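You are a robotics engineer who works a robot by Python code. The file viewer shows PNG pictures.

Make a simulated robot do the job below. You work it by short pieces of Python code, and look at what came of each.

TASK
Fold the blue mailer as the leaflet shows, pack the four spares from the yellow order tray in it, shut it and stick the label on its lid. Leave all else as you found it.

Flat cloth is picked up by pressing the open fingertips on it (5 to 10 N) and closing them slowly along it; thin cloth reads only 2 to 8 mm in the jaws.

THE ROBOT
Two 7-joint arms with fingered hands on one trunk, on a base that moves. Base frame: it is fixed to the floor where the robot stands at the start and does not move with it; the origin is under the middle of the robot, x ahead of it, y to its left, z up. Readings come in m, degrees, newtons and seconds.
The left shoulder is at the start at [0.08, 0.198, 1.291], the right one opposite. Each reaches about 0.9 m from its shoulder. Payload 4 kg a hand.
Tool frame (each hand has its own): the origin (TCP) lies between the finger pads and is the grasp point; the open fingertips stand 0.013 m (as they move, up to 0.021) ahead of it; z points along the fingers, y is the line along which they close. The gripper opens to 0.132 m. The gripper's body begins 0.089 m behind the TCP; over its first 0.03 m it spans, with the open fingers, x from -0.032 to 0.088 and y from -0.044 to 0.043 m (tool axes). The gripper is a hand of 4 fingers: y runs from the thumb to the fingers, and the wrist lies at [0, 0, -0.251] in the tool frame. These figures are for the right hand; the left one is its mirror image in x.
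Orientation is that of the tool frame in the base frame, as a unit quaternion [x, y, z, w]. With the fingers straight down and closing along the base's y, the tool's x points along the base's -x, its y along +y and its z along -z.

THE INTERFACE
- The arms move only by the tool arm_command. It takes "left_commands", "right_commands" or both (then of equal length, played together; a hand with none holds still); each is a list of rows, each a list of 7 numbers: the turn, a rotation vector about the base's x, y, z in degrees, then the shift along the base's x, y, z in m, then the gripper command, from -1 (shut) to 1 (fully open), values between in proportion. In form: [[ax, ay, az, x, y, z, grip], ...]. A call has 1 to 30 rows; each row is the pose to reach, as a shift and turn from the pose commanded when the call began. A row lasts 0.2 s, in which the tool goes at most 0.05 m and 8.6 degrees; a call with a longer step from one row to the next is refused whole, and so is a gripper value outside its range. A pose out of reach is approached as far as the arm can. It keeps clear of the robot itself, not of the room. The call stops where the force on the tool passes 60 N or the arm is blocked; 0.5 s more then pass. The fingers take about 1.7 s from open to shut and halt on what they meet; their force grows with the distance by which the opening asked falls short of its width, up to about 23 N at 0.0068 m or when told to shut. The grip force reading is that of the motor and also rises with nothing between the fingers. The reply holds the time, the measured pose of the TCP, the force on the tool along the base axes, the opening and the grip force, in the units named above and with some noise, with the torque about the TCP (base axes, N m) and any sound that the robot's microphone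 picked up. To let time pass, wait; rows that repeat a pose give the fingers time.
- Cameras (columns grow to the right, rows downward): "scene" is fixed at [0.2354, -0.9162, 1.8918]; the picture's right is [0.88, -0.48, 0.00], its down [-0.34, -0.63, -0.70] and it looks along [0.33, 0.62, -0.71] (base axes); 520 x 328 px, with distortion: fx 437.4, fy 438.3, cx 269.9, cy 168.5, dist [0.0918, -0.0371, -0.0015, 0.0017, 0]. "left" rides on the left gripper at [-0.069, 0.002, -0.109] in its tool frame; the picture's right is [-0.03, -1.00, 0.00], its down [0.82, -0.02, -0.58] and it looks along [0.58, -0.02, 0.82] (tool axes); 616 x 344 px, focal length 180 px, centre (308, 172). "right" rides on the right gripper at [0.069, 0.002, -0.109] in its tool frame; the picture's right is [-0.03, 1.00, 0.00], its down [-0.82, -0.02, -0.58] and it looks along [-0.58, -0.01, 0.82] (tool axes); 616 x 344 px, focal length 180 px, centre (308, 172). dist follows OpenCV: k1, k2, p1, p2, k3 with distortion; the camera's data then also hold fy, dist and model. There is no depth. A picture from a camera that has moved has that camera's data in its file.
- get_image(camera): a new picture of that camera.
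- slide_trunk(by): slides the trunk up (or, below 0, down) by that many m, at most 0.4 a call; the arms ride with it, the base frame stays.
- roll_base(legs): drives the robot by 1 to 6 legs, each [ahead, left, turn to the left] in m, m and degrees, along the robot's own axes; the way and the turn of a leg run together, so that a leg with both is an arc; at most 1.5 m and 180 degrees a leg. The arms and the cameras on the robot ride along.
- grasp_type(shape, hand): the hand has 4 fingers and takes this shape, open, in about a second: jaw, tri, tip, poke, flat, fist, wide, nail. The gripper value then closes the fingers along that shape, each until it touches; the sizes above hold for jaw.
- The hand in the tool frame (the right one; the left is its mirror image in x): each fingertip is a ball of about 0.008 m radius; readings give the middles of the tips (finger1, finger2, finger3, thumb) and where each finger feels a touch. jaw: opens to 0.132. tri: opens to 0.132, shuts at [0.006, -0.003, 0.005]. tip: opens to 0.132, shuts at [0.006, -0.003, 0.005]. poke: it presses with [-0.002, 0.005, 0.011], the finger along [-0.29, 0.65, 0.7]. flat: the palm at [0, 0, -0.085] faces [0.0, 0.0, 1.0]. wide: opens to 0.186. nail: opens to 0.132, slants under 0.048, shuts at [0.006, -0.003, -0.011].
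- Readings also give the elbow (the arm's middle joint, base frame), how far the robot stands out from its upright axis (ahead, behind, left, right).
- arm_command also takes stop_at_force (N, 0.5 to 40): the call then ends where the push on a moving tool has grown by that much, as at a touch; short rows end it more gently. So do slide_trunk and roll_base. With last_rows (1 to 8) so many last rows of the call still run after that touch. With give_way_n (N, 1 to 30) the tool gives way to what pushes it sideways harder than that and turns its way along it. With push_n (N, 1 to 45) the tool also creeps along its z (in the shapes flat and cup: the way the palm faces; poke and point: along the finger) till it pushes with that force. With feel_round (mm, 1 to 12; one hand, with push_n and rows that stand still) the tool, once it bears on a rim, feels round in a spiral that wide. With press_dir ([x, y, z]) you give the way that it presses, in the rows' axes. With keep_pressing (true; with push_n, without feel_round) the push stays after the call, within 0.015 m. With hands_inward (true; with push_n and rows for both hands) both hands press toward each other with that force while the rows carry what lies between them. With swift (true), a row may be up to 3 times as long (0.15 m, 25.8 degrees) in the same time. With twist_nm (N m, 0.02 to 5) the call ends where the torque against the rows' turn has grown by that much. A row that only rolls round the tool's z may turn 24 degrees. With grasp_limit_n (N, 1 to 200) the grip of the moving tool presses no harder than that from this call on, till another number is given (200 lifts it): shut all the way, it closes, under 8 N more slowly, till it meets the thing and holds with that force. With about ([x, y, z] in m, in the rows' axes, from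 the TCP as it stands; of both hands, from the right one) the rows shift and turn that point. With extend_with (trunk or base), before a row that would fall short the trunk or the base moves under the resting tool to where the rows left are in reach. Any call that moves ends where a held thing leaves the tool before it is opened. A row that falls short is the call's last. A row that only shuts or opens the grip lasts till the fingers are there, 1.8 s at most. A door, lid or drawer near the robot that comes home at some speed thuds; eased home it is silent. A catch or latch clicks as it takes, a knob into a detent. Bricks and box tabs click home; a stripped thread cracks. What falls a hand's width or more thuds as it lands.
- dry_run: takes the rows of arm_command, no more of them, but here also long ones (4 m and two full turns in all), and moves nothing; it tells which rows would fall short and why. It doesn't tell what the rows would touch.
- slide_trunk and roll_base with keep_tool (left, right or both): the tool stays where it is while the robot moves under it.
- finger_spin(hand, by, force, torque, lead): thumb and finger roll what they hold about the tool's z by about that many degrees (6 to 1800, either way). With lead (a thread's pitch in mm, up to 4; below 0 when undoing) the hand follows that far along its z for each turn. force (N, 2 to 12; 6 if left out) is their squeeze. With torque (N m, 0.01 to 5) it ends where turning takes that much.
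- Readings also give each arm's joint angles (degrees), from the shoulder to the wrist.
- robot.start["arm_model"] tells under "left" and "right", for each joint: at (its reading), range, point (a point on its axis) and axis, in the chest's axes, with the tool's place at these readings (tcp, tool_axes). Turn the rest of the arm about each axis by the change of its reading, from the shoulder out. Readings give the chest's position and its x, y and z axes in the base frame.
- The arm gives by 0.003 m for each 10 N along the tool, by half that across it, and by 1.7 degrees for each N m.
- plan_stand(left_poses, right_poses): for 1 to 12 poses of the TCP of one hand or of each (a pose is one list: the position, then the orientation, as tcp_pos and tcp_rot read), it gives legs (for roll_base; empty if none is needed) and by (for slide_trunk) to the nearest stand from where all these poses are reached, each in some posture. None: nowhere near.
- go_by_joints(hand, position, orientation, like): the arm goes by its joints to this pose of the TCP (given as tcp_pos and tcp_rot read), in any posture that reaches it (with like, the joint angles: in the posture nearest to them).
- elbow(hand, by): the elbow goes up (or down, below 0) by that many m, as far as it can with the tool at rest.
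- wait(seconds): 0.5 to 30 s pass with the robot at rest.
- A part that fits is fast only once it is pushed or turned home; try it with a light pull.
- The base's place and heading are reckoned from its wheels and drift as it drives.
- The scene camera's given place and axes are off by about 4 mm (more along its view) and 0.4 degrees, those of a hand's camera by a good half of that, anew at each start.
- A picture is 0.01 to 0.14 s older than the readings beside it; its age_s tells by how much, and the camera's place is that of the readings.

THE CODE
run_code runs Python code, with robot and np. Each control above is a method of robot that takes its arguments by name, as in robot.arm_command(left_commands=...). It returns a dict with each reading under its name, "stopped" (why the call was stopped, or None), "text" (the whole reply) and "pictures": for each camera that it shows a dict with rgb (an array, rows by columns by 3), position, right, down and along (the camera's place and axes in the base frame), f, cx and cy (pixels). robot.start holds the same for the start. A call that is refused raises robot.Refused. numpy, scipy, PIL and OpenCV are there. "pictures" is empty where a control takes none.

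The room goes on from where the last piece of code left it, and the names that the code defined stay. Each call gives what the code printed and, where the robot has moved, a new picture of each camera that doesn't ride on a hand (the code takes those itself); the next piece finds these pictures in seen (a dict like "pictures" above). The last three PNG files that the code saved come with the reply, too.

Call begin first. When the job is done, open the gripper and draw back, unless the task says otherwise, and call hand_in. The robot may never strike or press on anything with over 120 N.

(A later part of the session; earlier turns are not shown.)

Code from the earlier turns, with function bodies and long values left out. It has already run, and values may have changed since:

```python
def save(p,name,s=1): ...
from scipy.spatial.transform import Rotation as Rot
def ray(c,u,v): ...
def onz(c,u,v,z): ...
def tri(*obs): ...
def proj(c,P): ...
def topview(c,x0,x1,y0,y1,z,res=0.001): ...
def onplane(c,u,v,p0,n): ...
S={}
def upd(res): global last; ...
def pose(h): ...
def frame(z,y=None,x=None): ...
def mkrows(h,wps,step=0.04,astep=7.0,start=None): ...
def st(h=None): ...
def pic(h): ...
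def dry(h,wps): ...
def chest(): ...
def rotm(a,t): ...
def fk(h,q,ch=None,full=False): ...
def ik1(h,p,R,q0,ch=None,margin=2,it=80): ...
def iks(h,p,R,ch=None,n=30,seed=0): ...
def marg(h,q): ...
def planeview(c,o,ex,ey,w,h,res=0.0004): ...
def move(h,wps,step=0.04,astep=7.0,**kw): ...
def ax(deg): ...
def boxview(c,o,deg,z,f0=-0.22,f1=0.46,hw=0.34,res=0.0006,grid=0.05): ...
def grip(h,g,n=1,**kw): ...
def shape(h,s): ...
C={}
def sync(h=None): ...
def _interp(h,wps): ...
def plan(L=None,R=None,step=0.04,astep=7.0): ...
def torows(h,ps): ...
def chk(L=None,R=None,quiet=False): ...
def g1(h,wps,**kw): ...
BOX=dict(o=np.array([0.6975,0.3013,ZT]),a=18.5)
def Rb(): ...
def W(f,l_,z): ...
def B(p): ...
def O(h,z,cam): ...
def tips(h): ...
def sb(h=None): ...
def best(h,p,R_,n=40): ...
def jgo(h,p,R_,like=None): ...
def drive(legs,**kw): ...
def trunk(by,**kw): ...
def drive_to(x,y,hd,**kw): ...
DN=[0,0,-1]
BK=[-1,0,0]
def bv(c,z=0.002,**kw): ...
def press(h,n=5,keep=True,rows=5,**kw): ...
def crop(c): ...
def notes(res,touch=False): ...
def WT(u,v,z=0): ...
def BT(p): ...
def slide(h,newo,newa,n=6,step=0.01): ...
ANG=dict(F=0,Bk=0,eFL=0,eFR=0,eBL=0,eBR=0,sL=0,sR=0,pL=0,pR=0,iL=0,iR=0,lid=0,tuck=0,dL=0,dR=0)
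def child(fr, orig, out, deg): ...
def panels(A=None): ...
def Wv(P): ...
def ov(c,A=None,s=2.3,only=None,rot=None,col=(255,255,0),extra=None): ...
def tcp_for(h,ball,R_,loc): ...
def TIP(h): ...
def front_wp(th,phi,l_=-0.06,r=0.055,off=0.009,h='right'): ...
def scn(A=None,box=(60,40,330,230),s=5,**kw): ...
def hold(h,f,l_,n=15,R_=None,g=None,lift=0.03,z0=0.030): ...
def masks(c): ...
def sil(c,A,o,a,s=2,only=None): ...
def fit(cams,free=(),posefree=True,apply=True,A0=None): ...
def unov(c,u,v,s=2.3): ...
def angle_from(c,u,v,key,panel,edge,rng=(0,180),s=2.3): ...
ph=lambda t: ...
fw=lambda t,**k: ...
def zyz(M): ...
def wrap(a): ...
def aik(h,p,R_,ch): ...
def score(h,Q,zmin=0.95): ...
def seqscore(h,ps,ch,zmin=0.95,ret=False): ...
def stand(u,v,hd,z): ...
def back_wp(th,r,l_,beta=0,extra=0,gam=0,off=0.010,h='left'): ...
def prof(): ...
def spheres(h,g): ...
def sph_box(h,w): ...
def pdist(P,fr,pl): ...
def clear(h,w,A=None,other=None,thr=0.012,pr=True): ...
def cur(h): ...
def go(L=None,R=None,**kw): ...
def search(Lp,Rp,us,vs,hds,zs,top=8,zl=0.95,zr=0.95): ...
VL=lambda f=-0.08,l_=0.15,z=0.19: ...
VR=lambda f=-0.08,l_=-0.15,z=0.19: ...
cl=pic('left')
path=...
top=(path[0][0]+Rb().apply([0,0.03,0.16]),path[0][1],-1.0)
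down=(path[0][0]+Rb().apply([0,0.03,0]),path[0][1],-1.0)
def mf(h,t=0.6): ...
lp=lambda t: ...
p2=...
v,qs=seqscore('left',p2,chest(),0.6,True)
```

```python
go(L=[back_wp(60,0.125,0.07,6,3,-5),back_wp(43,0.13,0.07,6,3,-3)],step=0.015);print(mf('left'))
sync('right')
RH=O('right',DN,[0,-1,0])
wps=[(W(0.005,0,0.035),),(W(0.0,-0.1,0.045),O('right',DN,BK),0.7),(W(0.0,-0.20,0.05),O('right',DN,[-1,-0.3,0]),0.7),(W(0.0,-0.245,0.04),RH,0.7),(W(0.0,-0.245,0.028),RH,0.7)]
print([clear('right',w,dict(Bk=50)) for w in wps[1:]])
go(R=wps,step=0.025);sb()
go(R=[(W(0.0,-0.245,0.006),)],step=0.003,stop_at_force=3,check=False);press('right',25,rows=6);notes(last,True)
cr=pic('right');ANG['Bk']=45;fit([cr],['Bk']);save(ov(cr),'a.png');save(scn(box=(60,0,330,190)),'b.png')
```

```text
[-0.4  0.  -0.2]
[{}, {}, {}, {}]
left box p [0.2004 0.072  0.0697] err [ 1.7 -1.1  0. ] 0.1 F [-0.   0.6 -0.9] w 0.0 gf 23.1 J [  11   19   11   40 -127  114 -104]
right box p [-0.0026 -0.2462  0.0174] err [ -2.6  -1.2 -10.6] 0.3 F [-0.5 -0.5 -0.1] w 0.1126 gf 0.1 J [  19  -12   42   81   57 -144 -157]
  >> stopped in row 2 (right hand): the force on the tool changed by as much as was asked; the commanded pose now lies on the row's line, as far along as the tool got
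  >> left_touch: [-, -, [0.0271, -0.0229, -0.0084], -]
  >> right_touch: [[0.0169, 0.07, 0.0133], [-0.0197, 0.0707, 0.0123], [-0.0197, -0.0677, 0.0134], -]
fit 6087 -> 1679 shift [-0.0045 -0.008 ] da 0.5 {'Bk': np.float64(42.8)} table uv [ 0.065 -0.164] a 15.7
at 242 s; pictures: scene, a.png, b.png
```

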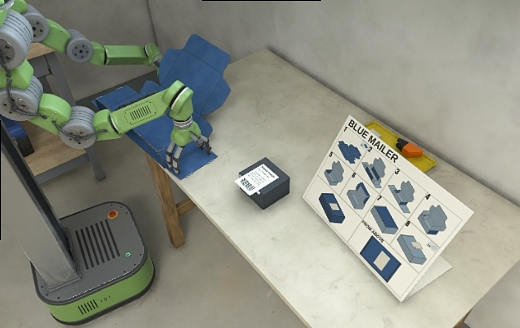

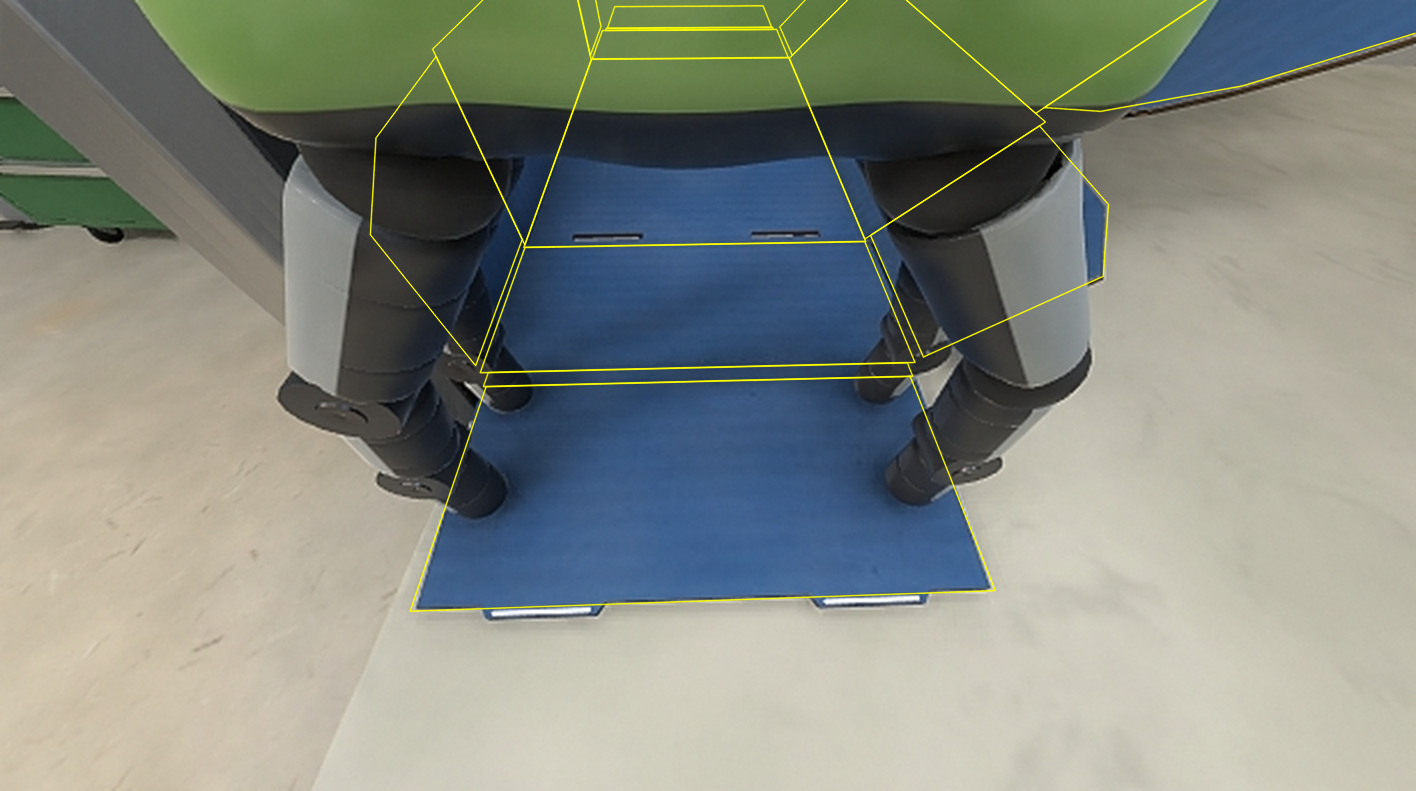

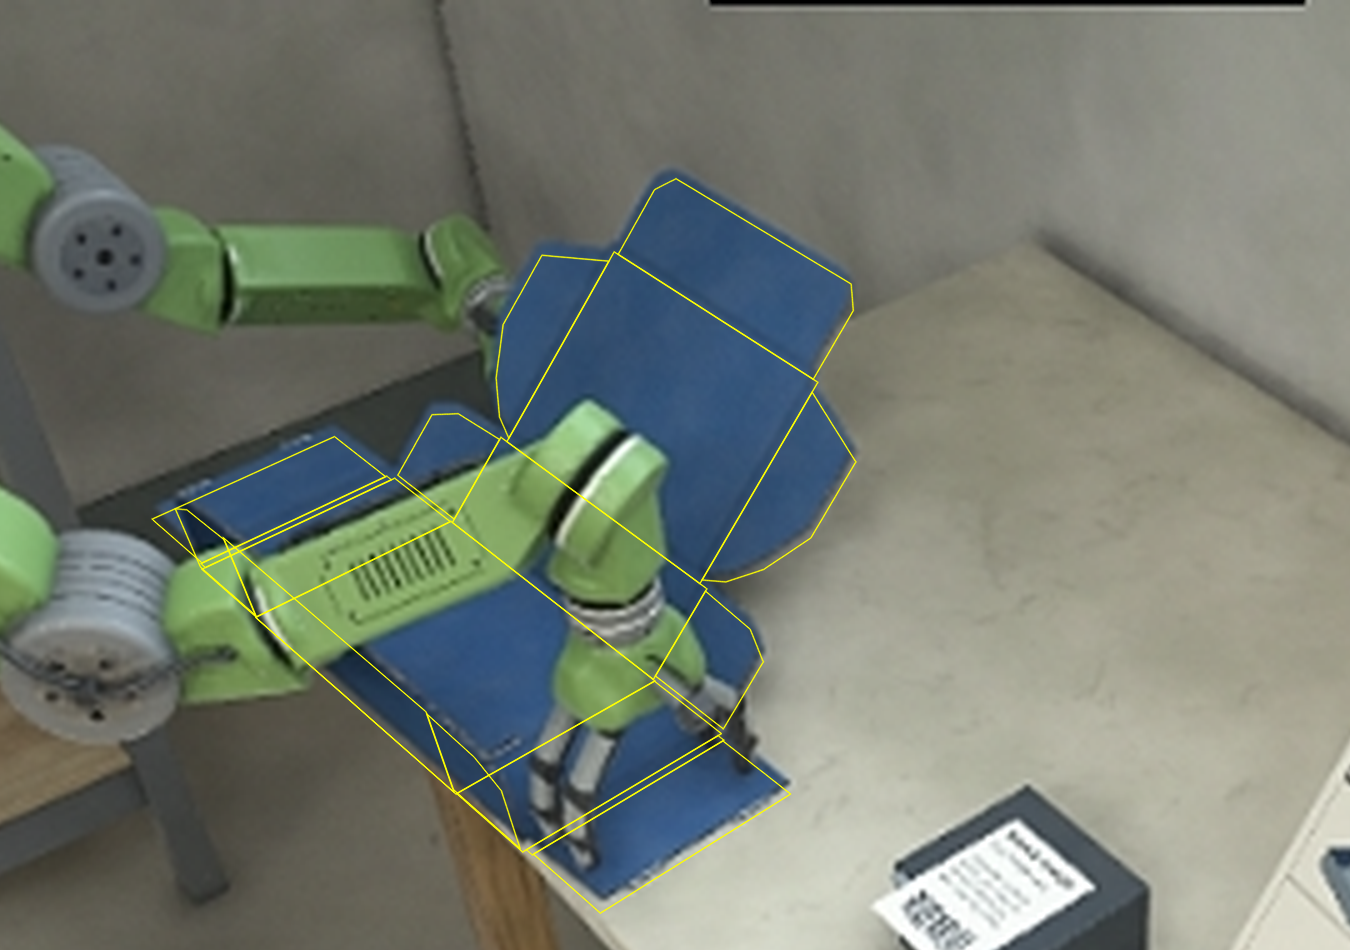

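```python
BOX['o']=W(0.002,0.005,0)
def arm_clear(h,q,ch=None,A=None,thr=0.05):
    p,R_,pts,axs=fk(h,q,ch,True);P=np.vstack([pts[i]+np.linspace(0,1,8)[:,None]*(pts[j]-pts[i]) for i,j in ((2,3),(3,4),(4,5))]);r_=np.r_[[0.06]*8,[0.055]*8,[0.04]*8]
    Pb=B(P);out={}
    for n,(fr,pl) in panels(A).items():
        d=(pdist(Pb,fr,pl)-r_).min()
        if d<thr: out[n]=round(d*1000)
    return out
p3=lambda t:back_wp(t,np.interp(t,[40,80,135],[0.13,0.115,0.11]),np.interp(t,[40,80,135],[0.07,0.05,0.03]),np.interp(t,[40,135],[6,12]),np.interp(t,[40,80,135],[3,0,-12]),np.interp(t,[40,80,135],[3,-5,-12]))
PP=[p3(t) for t in (40,60,80,100,120,135)]
H2=(W(0,-0.248,0.014),O('right',DN,[0,-1,0]),0.7)
out=search([PP],[[H2]],[-0.27,-0.3,-0.33],[-0.2,-0.15,-0.1],[0,5,11,17],[1.32],zl=0.6)
for o in out[:6]:
    ch=stand(o[3],o[4],o[5],o[6]);v,qs=seqscore('left',PP,ch,0.6,True);v2,q2=seqscore('right',[H2],ch,0.95,True)
    print(qs[0].round(0),qs[-1].round(0),q2[0].round(0),arm_clear('left',qs[-1],ch,dict(Bk=130,lid=12)),arm_clear('right',q2[0],ch,dict(Bk=130,lid=12)))
print([clear('left',w,dict(Bk=t),H2) for w,t in zip(PP,(40,60,80,100,120,135))])
```

```text
[19.9, 19.9, 23.0, -0.27, -0.1, 17.0, 1.32]
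[18.9, 18.9, 25.9, -0.27, -0.1, 11.0, 1.32]
[18.5, 18.5, 25.9, -0.3, -0.1, 5.0, 1.32]
[17.2, 17.2, 25.9, -0.27, -0.1, 5.0, 1.32]
[17.0, 17.0, 27.4, -0.3, -0.1, 0.0, 1.32]
[16.9, 16.9, 25.9, -0.3, -0.15, 5.0, 1.32]
[15.5, 15.5, 23.2, -0.27, -0.15, 11.0, 1.32]
[15.1, 15.1, 25.9, -0.27, -0.1, 0.0, 1.32]
[   3.   33.    5.   22. -130.  123. -115.] [  -4.  -26.   36.   87. -144.  115. -152.] [ 30. -43.  65.  86. 127. 138. -82.] {} {'lid': 38, 'tuck': -4, 'dR': 45}
[  11.   21.   20.   21.  135. -124.  153.] [   4.  -24.   26.   98.  114. -118.  107.] [ 21. -40.  65.  82. 127. 138. -78.] {'dL': 49} {'lid': 46, 'tuck': 7}
[  18.   27.   10.   24.  136. -126.  154.] [  12.  -22.   26.   96.  115. -120.  108.] [ 11. -29.  64.  73. 127. 138. -74.] {'dL': 45} {'tuck': 21}
[  18.   16.   15.   37. -132.  126. -109.] [  12.  -26.   23.  102. -147.  121. -155.] [ 13. -36.  65.  79. 127. 138. -76.] {'dL': 44} {'tuck': 16}
[  24.   20.   22.   20.  137. -128.  155.] [  19.  -24.   25.   99.  118. -123.  109.] [  4. -28.  68.  66. 130. 134. -70.] {'dL': 41} {'tuck': 27}
[  24.   37.    2.   19.  138. -134.  155.] [  21.  -34.   52.   76.  123. -132.  107.] [  3. -32.  64.  75. 127. 138. -66.] {'dL': 28} {'tuck': 48}
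[{'Bk': (11, 'fing'), 'lid': (-1, 'fing'), 'dL': (2, 'fing'), 'table': (10, 'fing')}, {'Bk': (8, 'fing'), 'lid': (0, 'fing'), 'dL': (5, 'body')}, {'Bk': (7, 'fing'), 'lid': (0, 'fing'), 'dL': (8, 'body')}, {'Bk': (5, 'fing'), 'lid': (0, 'fing'), 'dL': (9, 'body')}, {'Bk': (4, 'fing'), 'lid': (-1, 'fing'), 'dL': (10, 'body')}, {'Bk': (4, 'fing'), 'lid': (-2, 'fing'), 'dL': (12, 'body')}]
at 242 s; pictures: none, as the robot has not moved
```

```python
def release(h,up=0.025):
    sync(h);F=np.linalg.norm(S[h+'_force']);p,R_=C[h]
    g1(h,[(p-R_.apply([0,0,1])*(up+F*0.00045),)],step=0.012,check=False);sync(h)
release('right',0.02)
go(L=[back_wp(39,0.125,0.07,6,3,3)],step=0.01)
p=WT(-0.285,-0.155);drive_to(p[0],p[1],6.0,keep_tool='both');sb()
cr=pic('right');cs=pic('scene');save(np.vstack([ov(cr,s=1.8),ov(pic('left'),s=1.8)]),'a.png');save(scn(box=(60,0,330,190)),'b.png')
```

```text
base [0.0895, 0.3032, 5.9]
left box p [0.2007 0.0734 0.0585] err [0. 0. 0.] 0.0 F [ 0.6 -0.1 -0.2] w 0.0 gf 22.7 J [  23   38   -5   23 -144  135 -126]
right box p [-0.0008 -0.2403  0.0342] err [0. 0. 0.] 0.0 F [-0.2  0.2 -0.4] w 0.1118 gf 0.0 J [   3  -32   56   87   59 -147 -132]
at 249 s; pictures: scene, a.png, b.png
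```

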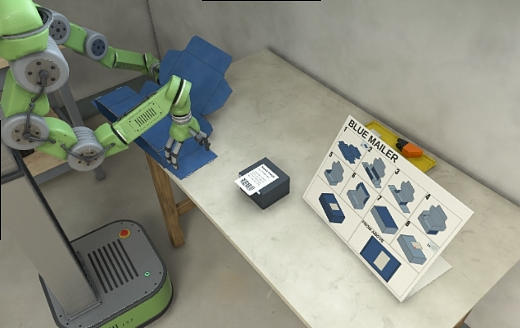

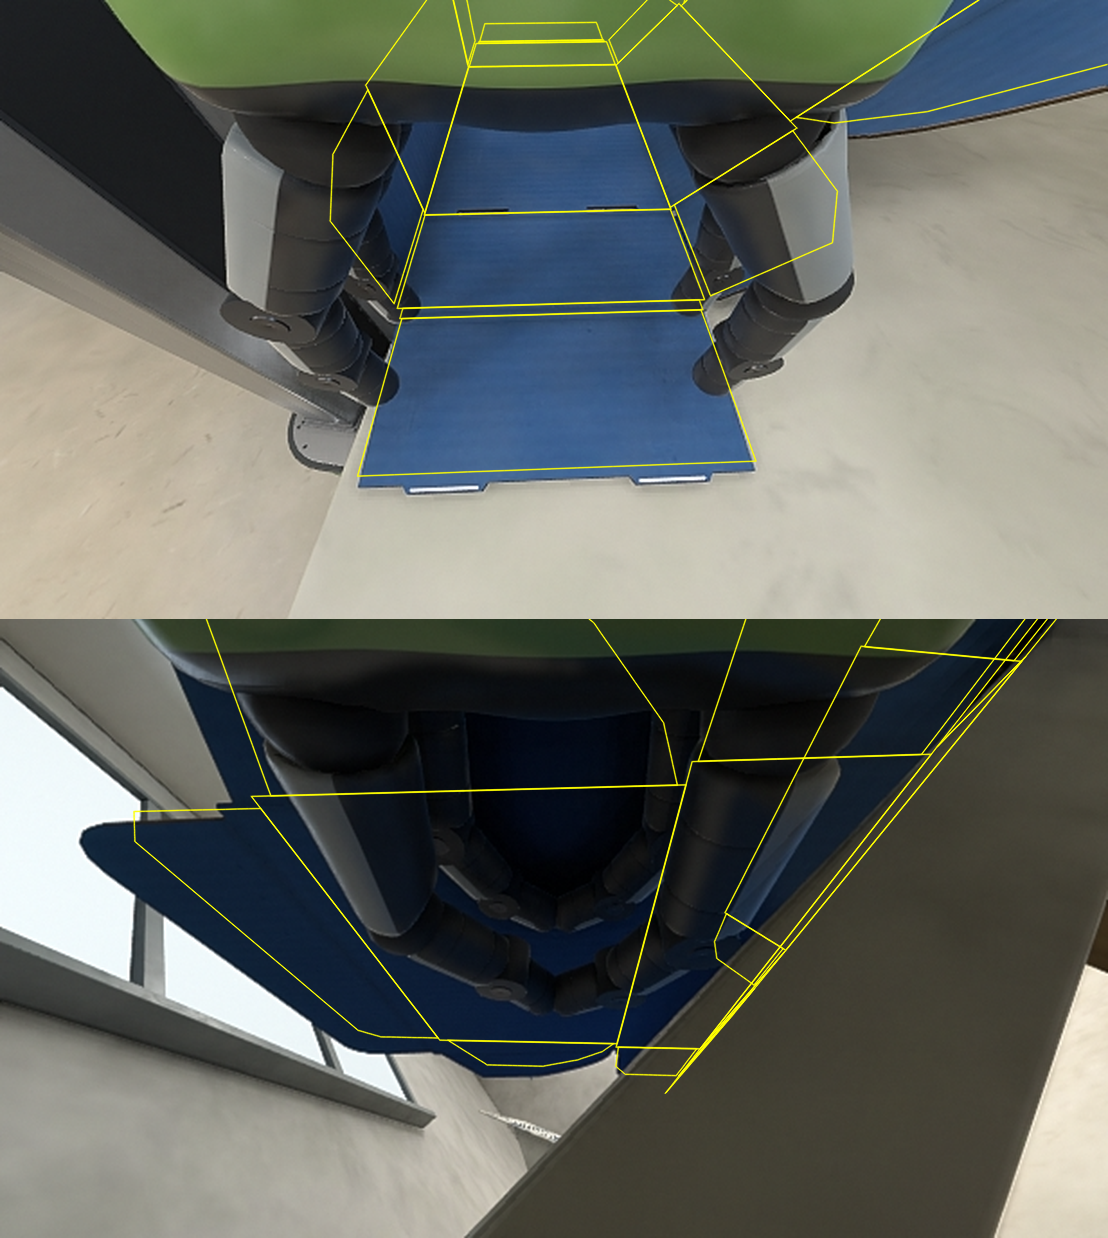

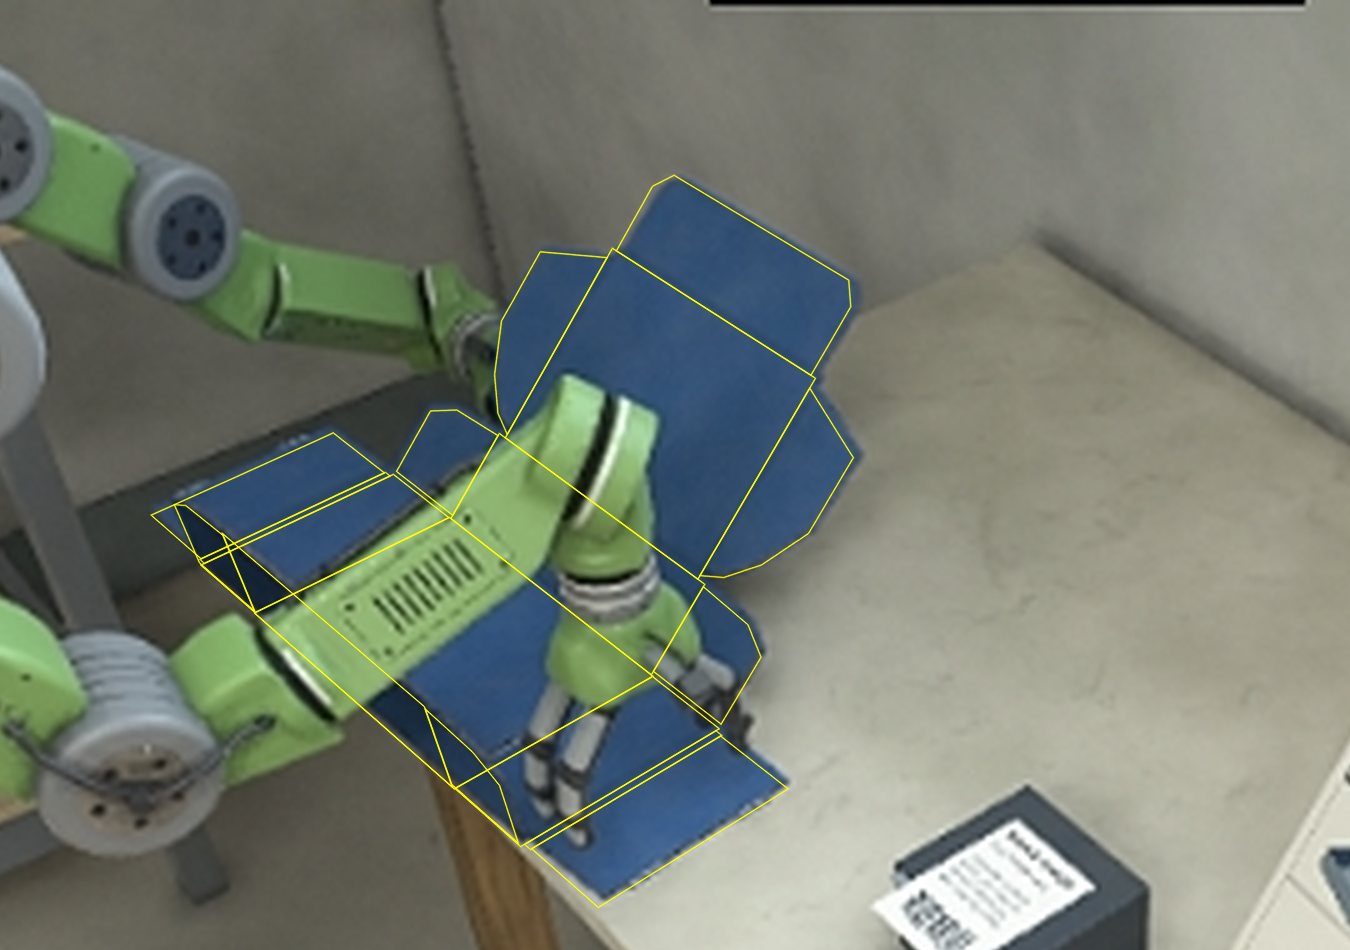

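```python
BOX['o']=W(0,-0.003,0)
go(R=[(W(0.0,-0.248,0.026),RH,0.7)])
go(R=[(W(0.0,-0.248,0.006),)],step=0.003,stop_at_force=3,check=False);press('right',25,rows=6)
print(arm_clear('right',S['right_joint angles'],None,dict(Bk=130,lid=12)),clear('right',cur('right'),dict(Bk=130,lid=12),thr=0.04))
chk(L=[p3(t) for t in (45,60,80,100,120,135)])
go(L=[p3(t) for t in (45,55,65,75,85,100)],step=0.01,astep=4);print(mf('left'));sb()
save(scn(dict(Bk=97,lid=8),box=(60,0,330,190)),'b.png')
```

```text
>> stopped in row 5 (right hand): the force on the tool changed by as much as was asked; the commanded pose now lies on the row's line, as far along as the tool got
{'tuck': 45} {'eFR': (21, 'fing'), 'eBR': (17, 'fing'), 'sR': (17, 'fing'), 'pR': (11, 'fing'), 'iR': (0, 'fing'), 'dR': (29, 'body'), 'table': (2, 'fing')}
DRY 6 ['every row is in reach']
[ 2.   0.9 -0.1]
left box p [0.089  0.0452 0.1177] err [-3.2  0.6  1.4] 0.1 F [1.5 0.3 0.3] w 0.0 gf 22.7 J [  21   -4   19   79 -154  143 -149]
right box p [ 0.0006 -0.2491  0.0157] err [-0.1  0.  -0.4] 0.3 F [-3.8 -0.8 24.9] w 0.1123 gf 0.0 J [   5  -28   51   88   56 -142 -138]
at 258 s; pictures: scene, b.png
```

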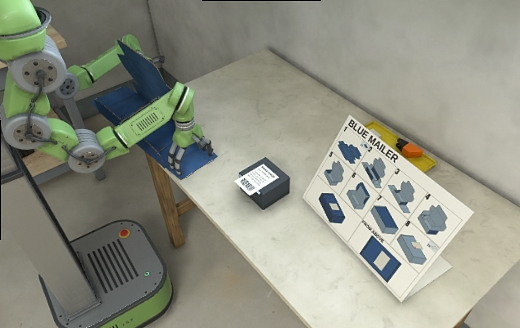

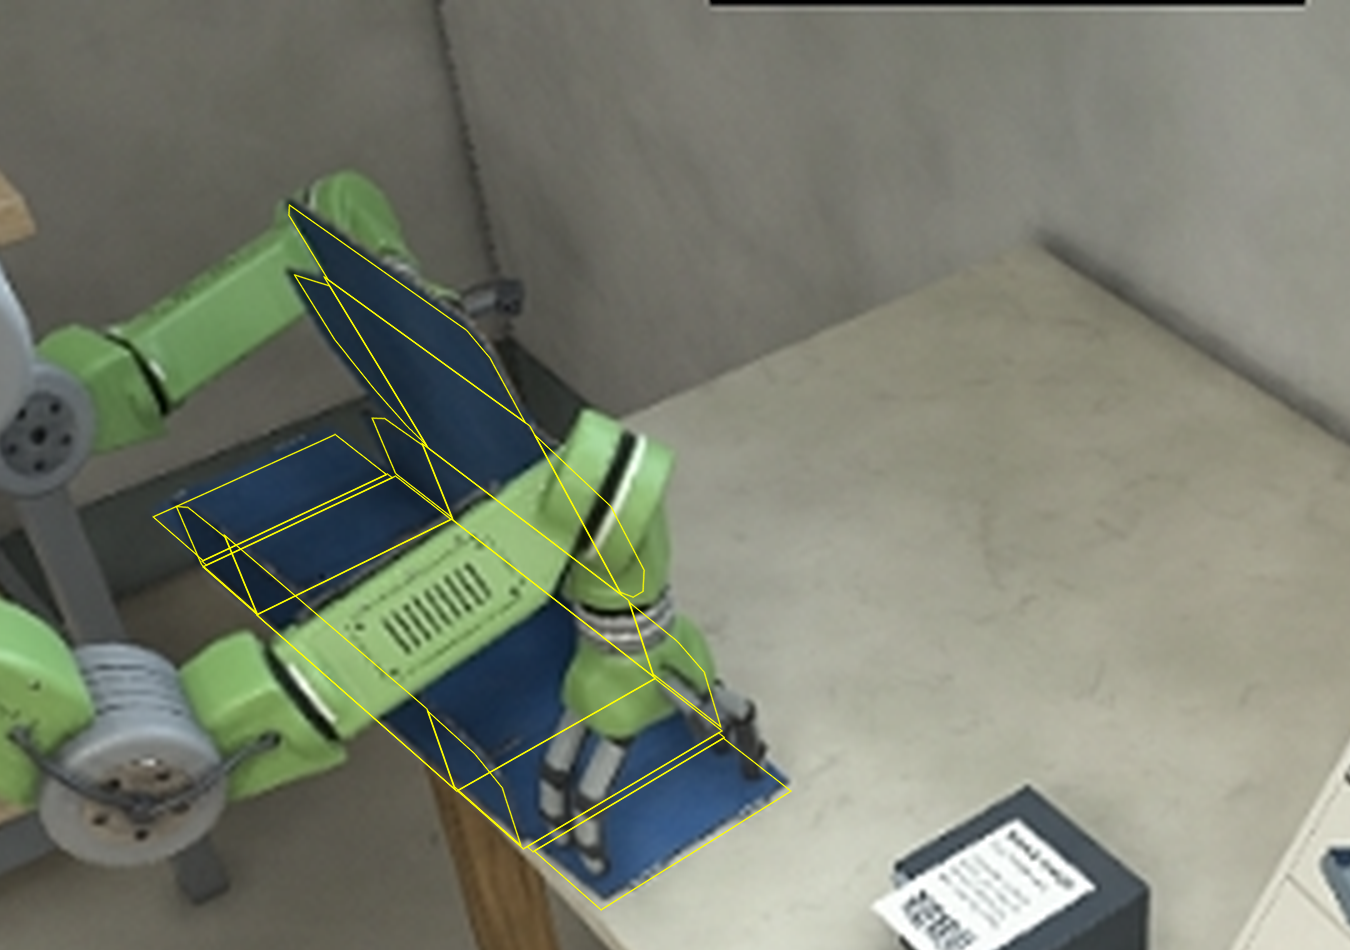

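```python
go(L=[p3(t) for t in (110,120,128,133)],step=0.01,astep=4);print(mf('left'));sb()
save(scn(dict(Bk=130,lid=8),box=(60,0,330,190)),'b.png')
go(L=[p3(t) for t in (120,105,90,78)],step=0.012,astep=4);upd(robot.wait(seconds=1.5))
ANG['Bk']=88
cs=pic('scene');fit([cs],['Bk','lid'],posefree=False,apply=False)
save(scn(box=(60,0,330,190)),'a.png');save(ov(pic('right')),'c.png')
```

```text
[1.7 1.9 2.5]
left box p [0.0299 0.0318 0.1008] err [-1.6 -0.1  2.5] 0.2 F [2.1 1.1 2.8] w 0.0 gf 23.2 J [  20  -19   21   97 -155  136 -166]
right box p [ 0.0013 -0.2485  0.0173] err [0.6 0.6 1.2] 0.6 F [ 1.7 -0.8 25.2] w 0.1118 gf 0.0 J [   5  -28   51   87   56 -143 -138]
fit 1090 -> 398 shift [0. 0.] da 0.0 {'Bk': np.float64(100.8), 'lid': np.float64(-8.2)} table uv [ 0.067 -0.162] a 15.7
at 266 s; pictures: scene, b.png, a.png, c.png
```

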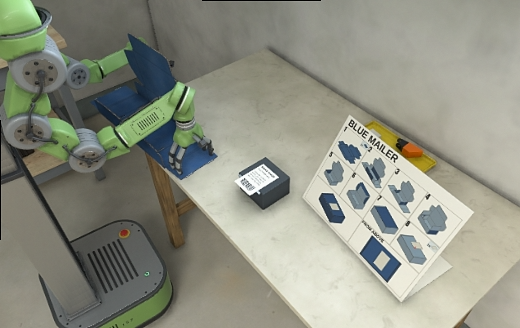

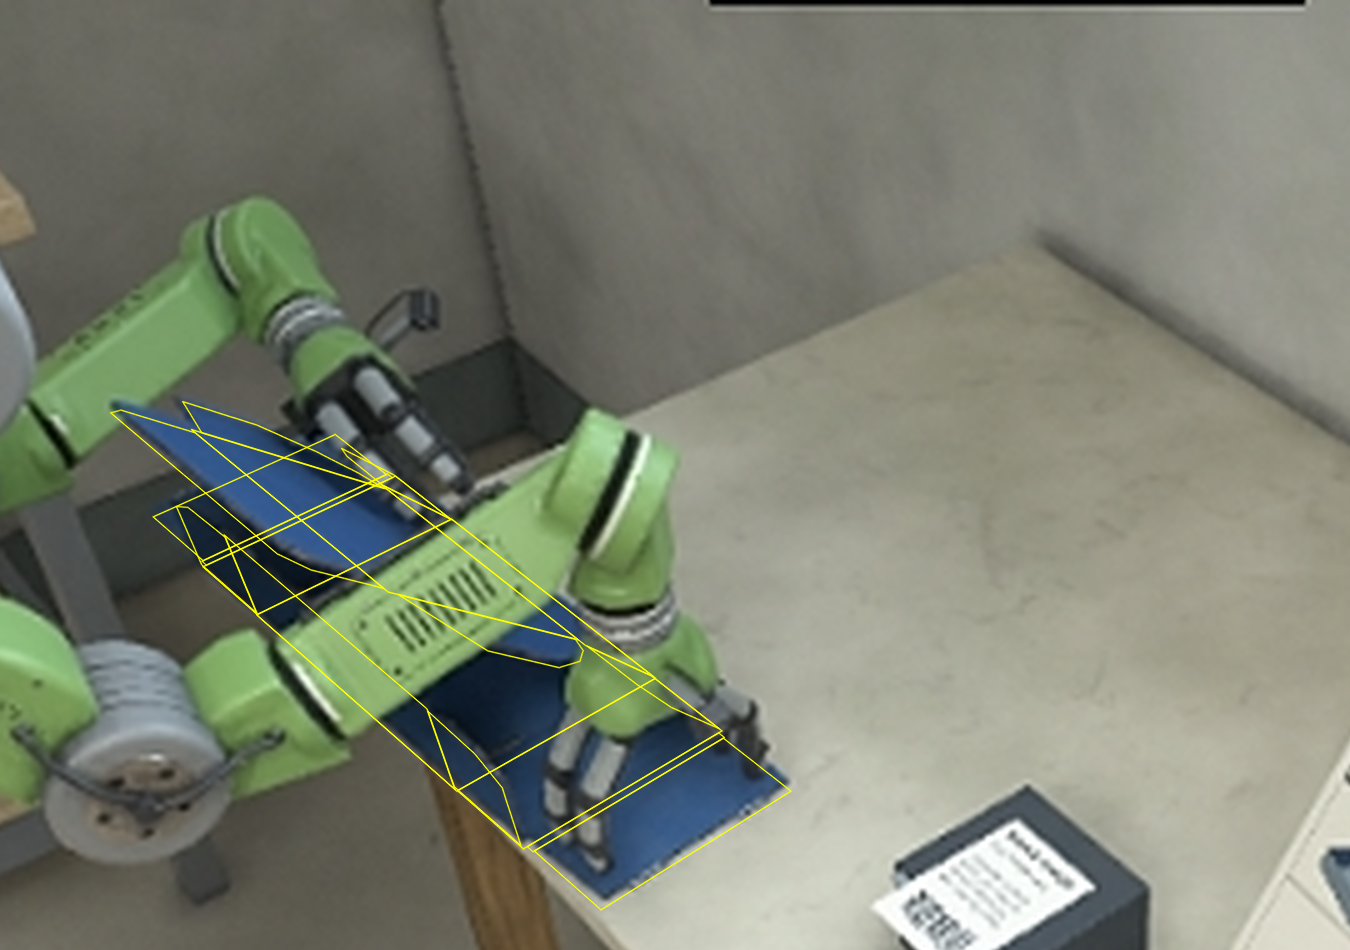

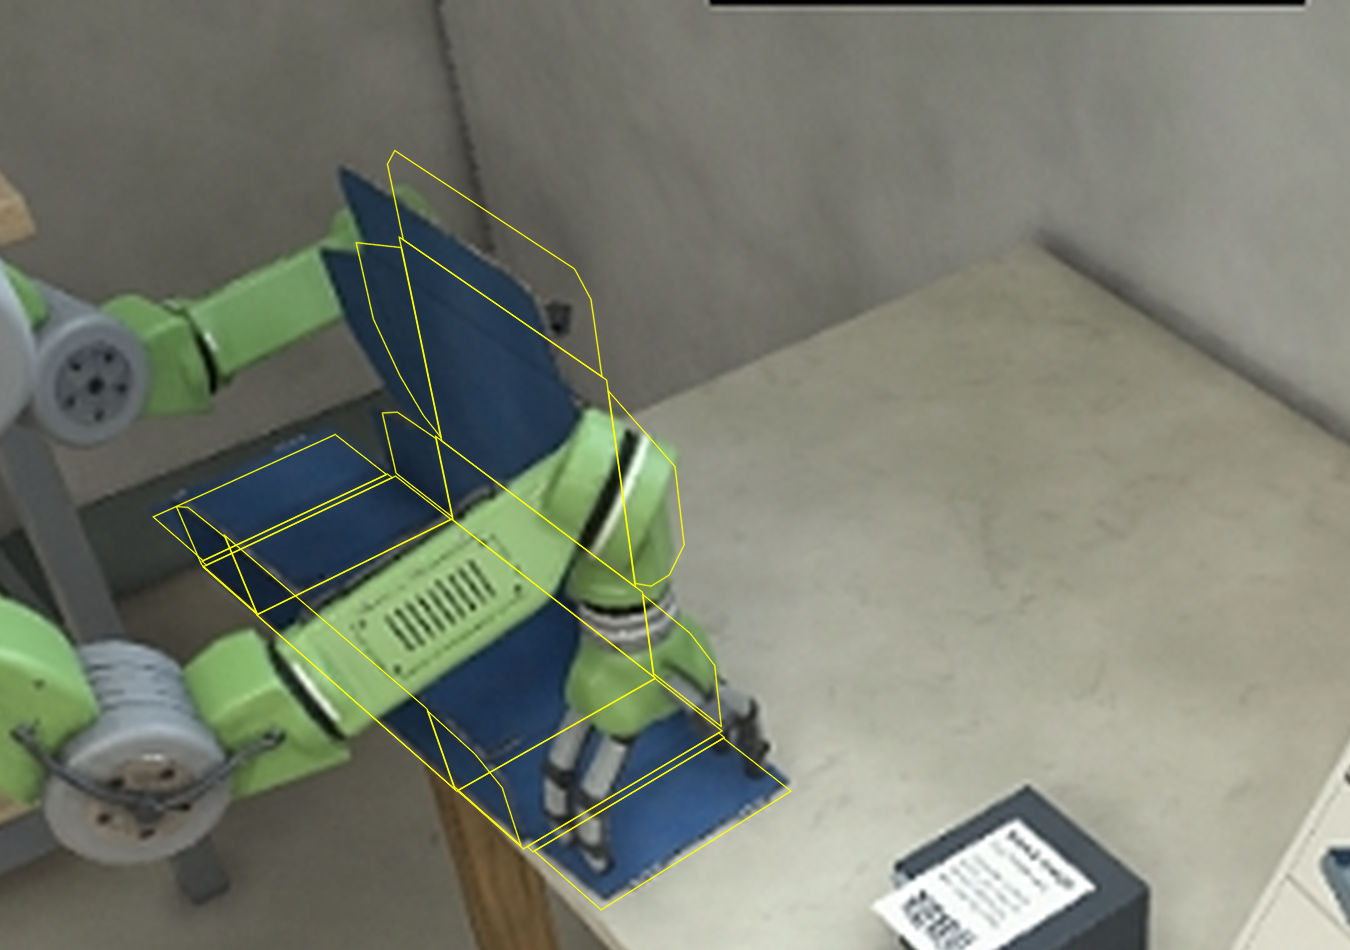

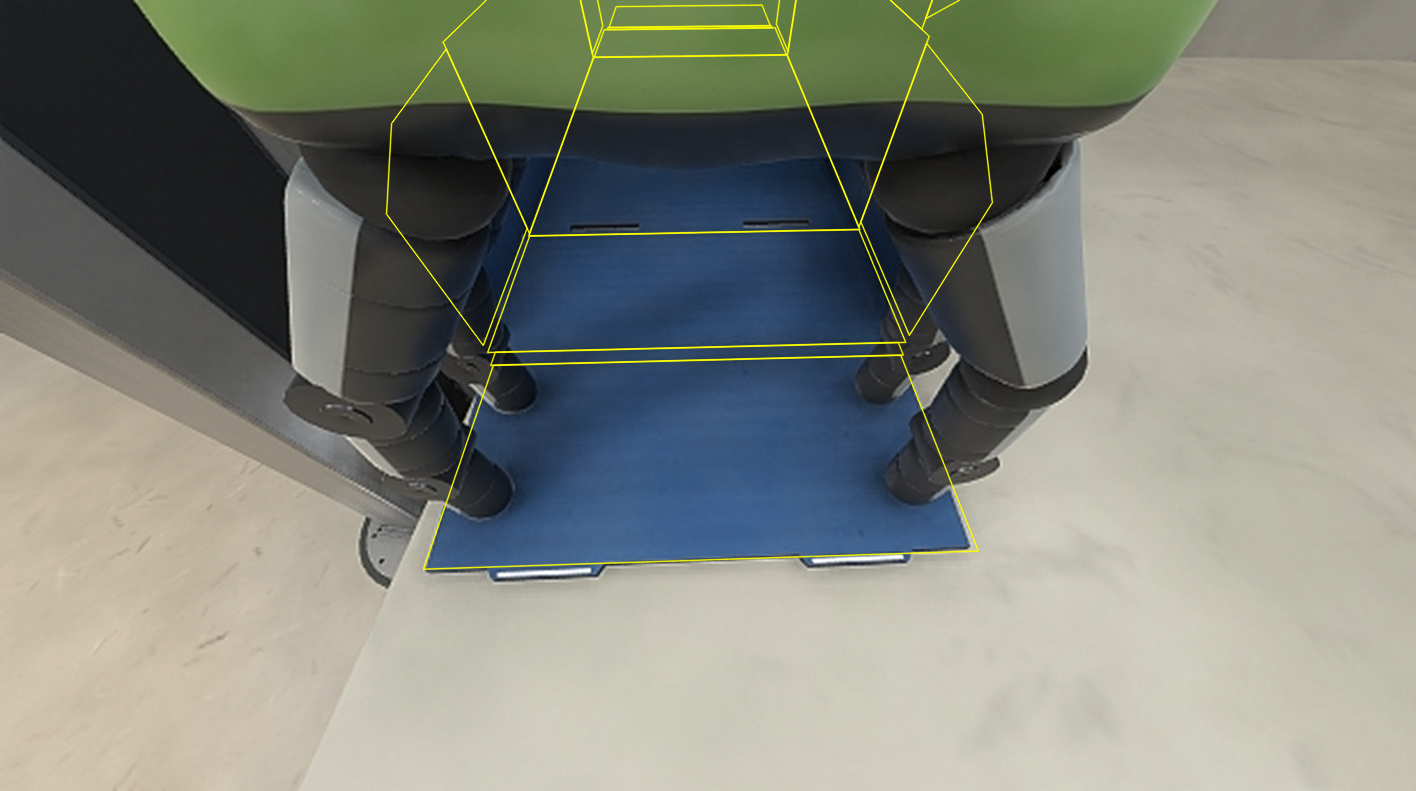

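```python
ANG['Bk']=95
w=p3(78)
go(L=[(w[0]+Rb().apply([0.01,0.1,0.01]),w[1]),(W(0.14,0.27,0.15),O('left',[0.1,-1,-0.3],[1,0,-0.5]))],step=0.025);sb('left')
go(L=[(W(0.08,0.29,0.16),O('left',[0.1,-1,-0.8],[0.3,1,-1]),1.0),(W(0.0,0.29,0.15),O('left',[0.0,-1,-1.2],[0,1,-1]),1.0)],step=0.025);sb('left')
cl=pic('left');fit([cl],['Bk','F','lid'],apply=False);save(ov(cl),'a.png')
```

```text
DRY 4 ['left hand would fall short: row 2, 3, 4 (row 2: joint 5 at its end (1 is at the shoulder); short by 0.044 m and 0.0 degrees; another posture of the arm reaches the last pose; with extend_with the robot looks for a place from which the rows are in reach)']
Traceback (most recent call last):
  File "code52", line 4, in <module>
    go(L=[(w[0]+Rb().apply([0.01,0.1,0.01]),w[1]),(W(0.14,0.27,0.15),O('left',[0.1,-1,-0.3],[1,0,-0.5]))],step=0.025);sb('left')
    ~~^^^^^^^^^^^^^^^^^^^^^^^^^^^^^^^^^^^^^^^^^^^^^^^^^^^^^^^^^^^^^^^^^^^^^^^^^^^^^^^^^^^^^^^^^^^^^^^^^^^^^^^^^^^^^^^
  File "code37", line 46, in go
    return _go0(L,R,**kw)
  File "code18", line 40, in go
    if check and not chk(L,R,True): raise RuntimeError('not in reach')
                                    ^^^^^^^^^^^^^^^^^^^^^^^^^^^^^^^^^^
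RuntimeError: not in reach
at 266 s; pictures: scene
```

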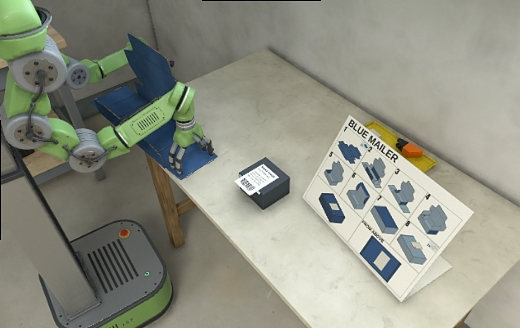

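```python
def pathclear(h,wps,A=None,other='cur',thr=0.012):
    P=plan(**{('L' if h=='left' else 'R'):wps},step=0.01,astep=4)[h];o=cur('left' if h=='right' else 'right') if other=='cur' else other;res={}
    for i,w in enumerate(P):
        for k,v in clear(h,w,A,o,thr).items():
            if k not in res or v[0]<res[k][0][0]: res[k]=(v,round(i/max(1,len(P)-1),2))
    return res
wps=[(W(0.155,0.13,0.11),O('left',[0.1,-1,0],[1,0,-0.3])),(W(0.17,0.2,0.12),O('left',[0.5,-1,-0.15],[1,0.5,-0.6])),(W(0.14,0.28,0.14),O('left',[0.8,-0.8,-0.5],[0.3,1,-1]))]
print(pathclear('left',wps));chk(L=wps)
tgt=(W(-0.02,0.3,0.15),O('left',[0.0,-0.7,-1],[0,1,0]),1.0)
Q=aik('left',tgt[0],tgt[1],chest())
for sg in (1,-1):
    Q2=Q[Q[:,5]*sg>0];s=score('left',Q2,0.6);print(Q2[s.argmax()].round(0),s.max())
```

```text
{}
DRY 5 ['every row is in reach']
[  55.  -66.  125.   38.  127.  170. -117.    1.    1.] -29.858020556246217
[  55.  -66.  125.   38.  108. -170. -136.    1.    1.] -29.858020556246217
at 266 s; pictures: scene
```

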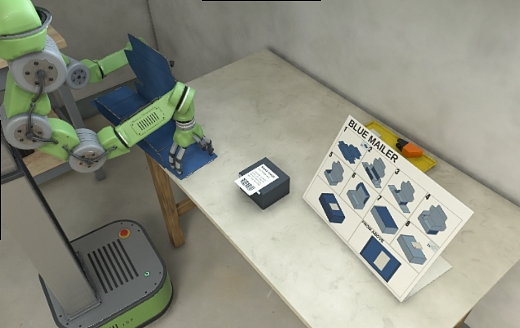

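```python
go(L=wps,step=0.02);sb('left')
release('right',0.03)
go(R=[(W(0.0,-0.27,0.12),)])
trunk(0.10)
p=WT(-0.45,-0.17);drive_to(p[0],p[1],11.0);sb()
```

```text
left box p [0.1392 0.2793 0.1402] err [-0.8 -0.7  0.2] 0.2 F [-0.9 -0.2 -0.5] w 0.0 gf 23.1 J [  56  -22   35   96 -154  122  -64]
DRY 1 ["right hand would fall short: row 1 (row 1: the arm would meet the robot's body; short by 0.006 m and 0.0 degrees; the last pose is in reach with the trunk moved by 0.05 m; with extend_with the robot looks for a place from which the rows are in reach)"]
Traceback (most recent call last):
  File "code54", line 4, in <module>
    go(R=[(W(0.0,-0.27,0.12),)])
    ~~^^^^^^^^^^^^^^^^^^^^^^^^^^
  File "code37", line 46, in go
    return _go0(L,R,**kw)
  File "code18", line 40, in go
    if check and not chk(L,R,True): raise RuntimeError('not in reach')
                                    ^^^^^^^^^^^^^^^^^^^^^^^^^^^^^^^^^^
RuntimeError: not in reach
at 271 s; pictures: scene
```

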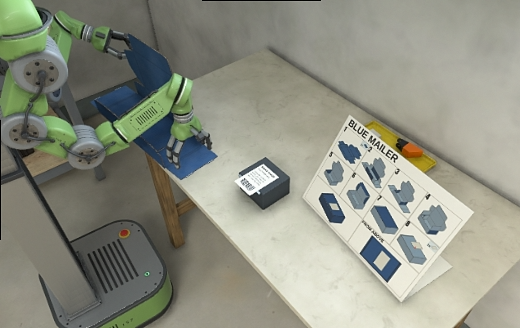

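```python
trunk(0.10);sb()
p=WT(-0.46,-0.165);drive_to(p[0],p[1],11.0);sb()
tgt=(W(-0.06,0.3,0.17),O('left',[0.15,-0.6,-1],[-0.3,1,0]),1.0)
Q=aik('left',tgt[0],tgt[1],chest())
for sg in (1,-1):
    Q2=Q[Q[:,5]*sg>0];s=score('left',Q2,0.6);print(Q2[s.argmax()].round(0),s.max())
```

```text
>> right hand out of reach, approached as far as the arm can: row 1
left box p [0.1407 0.2784 0.2349] err [0. 0. 0.] 0.0 F [0.1 0.1 0.3] w 0.0 gf 23.0 J [  56  -24   38   94 -154  122  -64]
right box p [-0.0003 -0.2464  0.1405] err [0. 0. 0.] 0.0 F [ 0.2  0.2 -0.5] w 0.1126 gf 0.1 J [   4  -32   59   86   62 -150 -132]
base [-0.0782, 0.266, 10.9]
left box p [-0.0544  0.3279  0.2356] err [0. 0. 0.] 0.0 F [-0.   0.2  0.8] w 0.0 gf 22.6 J [  56  -24   38   94 -154  122  -64]
right box p [-0.1482 -0.2081  0.1422] err [0. 0. 0.] 0.0 F [-0.3  0.3  0.3] w 0.1126 gf 0.1 J [   4  -32   59   86   62 -150 -132]
[ 35. -20.  63.  64. 152. 150. -63.   1.   1.] 12.410449035205602
[  35.  -24.   74.   54.   88. -143. -127.    1.    1.] 20.73978418586779
at 276 s; pictures: scene
```

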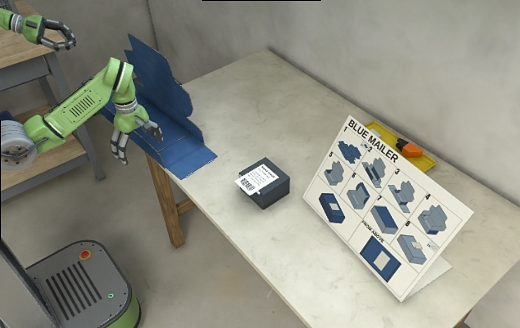

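```python
def sidehand(h,pitch,camup,yaw=0):
    s=1 if h=='left' else -1;p=np.radians(pitch)
    z=np.array([0,-s*np.cos(p),-np.sin(p)]);c=np.array([0,-s*np.sin(p),np.cos(p)])*(1 if camup else -1)
    Y=Rot.from_euler('z',s*yaw,degrees=True);return O(h,Y.apply(z),Y.apply(c))
def branches(h,ps,ch=None,zmin=0.6):
    for sg in (1,-1):
        o=[]
        for w in ps:
            Q=aik(h,w[0],w[1],ch or chest());Q=Q[Q[:,5]*sg>0]
            if len(Q)==0:o.append(None);continue
            s=score(h,Q,zmin);o.append((Q[s.argmax(),:7].round(0).astype(int).tolist(),int(s.max())))
        print('  ',h,sg,o)
for h,s in (('left',1),('right',-1)):
    for camup in (0,1):
        for pitch in (40,):
            print(camup,pitch);branches(h,[(W(f,s*l_,0.045),sidehand(h,pitch,camup)) for f,l_ in ((-0.05,0.19),(0.05,0.19),(0,0.09))])
```

```text
0 40
   left 1 [([26, -7, 72, -1, -169, 107, -67], -4), ([22, 30, 31, 1, -164, 101, -64], 0), ([11, -1, 60, 9, -159, 97, -50], 5)]
   left -1 [([26, 5, 13, 67, 94, -130, -150], 21), ([22, 33, 0, 43, 85, -115, -164], 8), ([11, 10, 14, 60, 86, -111, -153], 19)]
1 40
   left 1 [([26, -7, 72, -1, -169, 107, 113], -4), ([22, 30, 31, 1, -164, 102, 116], 0), ([11, -1, 60, 9, -159, 97, 129], 5)]
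   left -1 [([26, -5, 41, 45, 89, -124, 21], 40), ([22, 29, 11, 34, 84, -113, 14], 26), ([11, 3, 33, 45, 84, -107, 22], 42)]
0 40
   right 1 [([24, 16, 51, -4, -174, 111, -75], -9), None, ([10, 17, 43, 6, -164, 103, -60], 0)]
   right -1 [([24, 18, 13, 49, 92, -132, -159], 13), None, ([10, 24, 4, 52, 87, -116, -158], 13)]
1 40
   right 1 [([24, 16, 51, -4, -174, 111, 105], -9), None, ([10, 17, 43, 6, -164, 103, 120], 0)]
   right -1 [([24, 15, 22, 41, 90, -129, 18], 34), None, ([10, 17, 24, 35, 85, -112, 17], 33)]
at 276 s; pictures: none, as the robot has not moved
```

```python
go(L=[(W(-0.12,0.36,0.24),)]);sb('left')
t_=(W(-0.12,0.36,0.22),sidehand('left',50,1,30))
Q=aik('left',*t_,chest());Q=Q[Q[:,5]<0];s=score('left',Q,0.6);q1=Q[s.argmax(),:7];print(q1.round(0),s.max())
q0=np.array(S['left_joint angles'])
for t in np.linspace(0,1,9):
    p,R_=fk('left',q0+(q1-q0)*t);print(B(p).round(2),BT(p).round(2),end=' ')
```

```text
left box p [-0.1191  0.3588  0.241 ] err [ 0.9 -1.2  1. ] 0.0 F [ 0.5 -0.1  0.2] w 0.0 gf 22.6 J [  69  -39   62   78 -164  138  -86]
[  54.  -37.   85.   58.  106. -153.   60.] 9.831437568679362
[-0.12  0.36  0.24] [-0.08  0.19  0.24] [-0.05  0.42  0.32] [-0.02  0.26  0.32] [-0.03  0.52  0.43] [-0.01  0.36  0.43] [-0.08  0.64  0.48] [-0.06  0.47  0.48] [-0.13  0.73  0.41] [-0.12  0.55  0.41] [-0.12  0.71  0.29] [-0.11  0.53  0.29] [-0.08  0.59  0.2 ] [-0.06  0.42  0.2 ] [-0.08  0.45  0.2 ] [-0.05  0.28  0.2 ] [-0.12  0.36  0.22] [-0.08  0.19  0.22]
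at 277 s; pictures: scene
```

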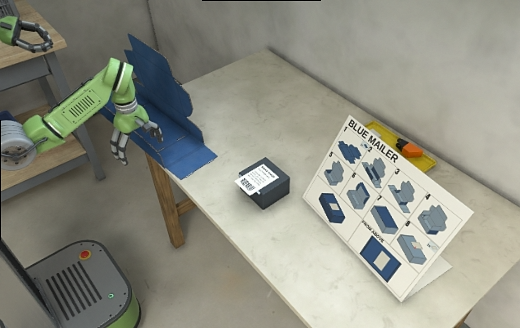

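```python
a1=(W(0.06,0.36,0.26),O('left',[1,-0.2,-0.25],[0,1,0]))
a2=(W(0.06,0.36,0.26),O('left',[1,-0.2,-0.3],[0,0,1]))
branches('left',[a1,a2])
go(L=[a1]);sb('left')
Q=aik('left',*a2,chest());Q=Q[Q[:,5]<0];q0=np.array(S['left_joint angles']);q1=Q[np.abs(Q[:,:4]-q0[:4]).sum(1).argmin(),:7];print(q1.round(0))
for t in np.linspace(0,1,7):
    p,R_=fk('left',q0+(q1-q0)*t);print(B(p).round(2),end=' ')
```

```text
left 1 [([40, -36, 57, 79, -133, 60, -79], 30), ([39, -10, 11, 111, -146, 69, -160], 11)]
   left -1 [([40, -32, 50, 84, 79, -61, 136], 34), ([39, -23, 35, 96, 74, -67, 53], 43)]
left box p [0.0622 0.3586 0.2596] err [ 2.2 -1.4 -0.4] 0.2 F [-0.5  0.  -1.1] w 0.0 gf 23.1 J [  40  -33   51   83 -134   62  -77]
[ 39. -32.  50.  85.  75. -64.  48.]
[0.06 0.36 0.26] [0.07 0.4  0.37] [0.04 0.48 0.41] [0.02 0.55 0.38] [0.03 0.55 0.3 ] [0.05 0.48 0.25] [0.06 0.36 0.26]
at 279 s; pictures: scene
```

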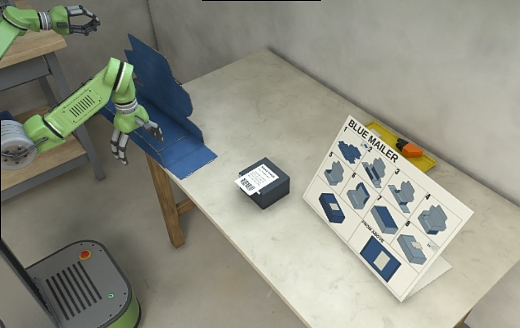

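```python
jgo('left',a2[0],a2[1],like=q1);sb('left')
VSL=lambda f=-0.04,l_=0.27,z=0.13:(W(f,l_,z),sidehand('left',40,1,15),1.0)
VSR=lambda f=-0.04,l_=-0.27,z=0.13:(W(f,l_,z),sidehand('right',40,1,15),1.0)
wr=[(W(-0.14,-0.24,0.15),O('right',[0.1,0.1,-1],BK)),(W(-0.12,-0.26,0.15),O('right',[0.1,0.3,-1],[-1,1,0])),VSR(-0.08)]
wl=[(W(0.0,0.33,0.22),O('left',[1,-0.6,-0.6],[0,0,1])),(W(-0.04,0.3,0.17),O('left',[0.5,-0.8,-0.7],[0,0,1])),VSL(-0.08)]
print(pathclear('left',wl,thr=0.03),pathclear('right',wr,thr=0.03))
go(L=wl,R=wr);sb()
p=WT(-0.42,-0.185);drive_to(p[0],p[1],14.0);sb()
cl=pic('left');cr=pic('right');fit([cl,cr],['Bk','F','lid']);save(np.vstack([ov(cl,s=2),ov(cr,s=2)]),'a.png')
```

```text
left box p [0.0604 0.3601 0.2585] err [ 0.4  0.1 -1.5] 0.5 F [ 0.8 -0.9 -0.2] w 0.0 gf 22.5 J [ 39 -34  55  83  75 -64  48]
{} {}
DRY 12 ['right hand would fall short: row 11, 12 (row 11: joint 7 at its end (1 is at the shoulder); short by 0.006 m and 148.0 degrees; another posture of the arm reaches the last pose; with extend_with the robot looks for a place from which the rows are in reach)']
Traceback (most recent call last):
  File "code59", line 8, in <module>
    go(L=wl,R=wr);sb()
    ~~^^^^^^^^^^^
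  File "code37", line 46, in go
    return _go0(L,R,**kw)
  File "code18", line 40, in go
    if check and not chk(L,R,True): raise RuntimeError('not in reach')
                                    ^^^^^^^^^^^^^^^^^^^^^^^^^^^^^^^^^^
RuntimeError: not in reach
at 284 s; pictures: scene
```

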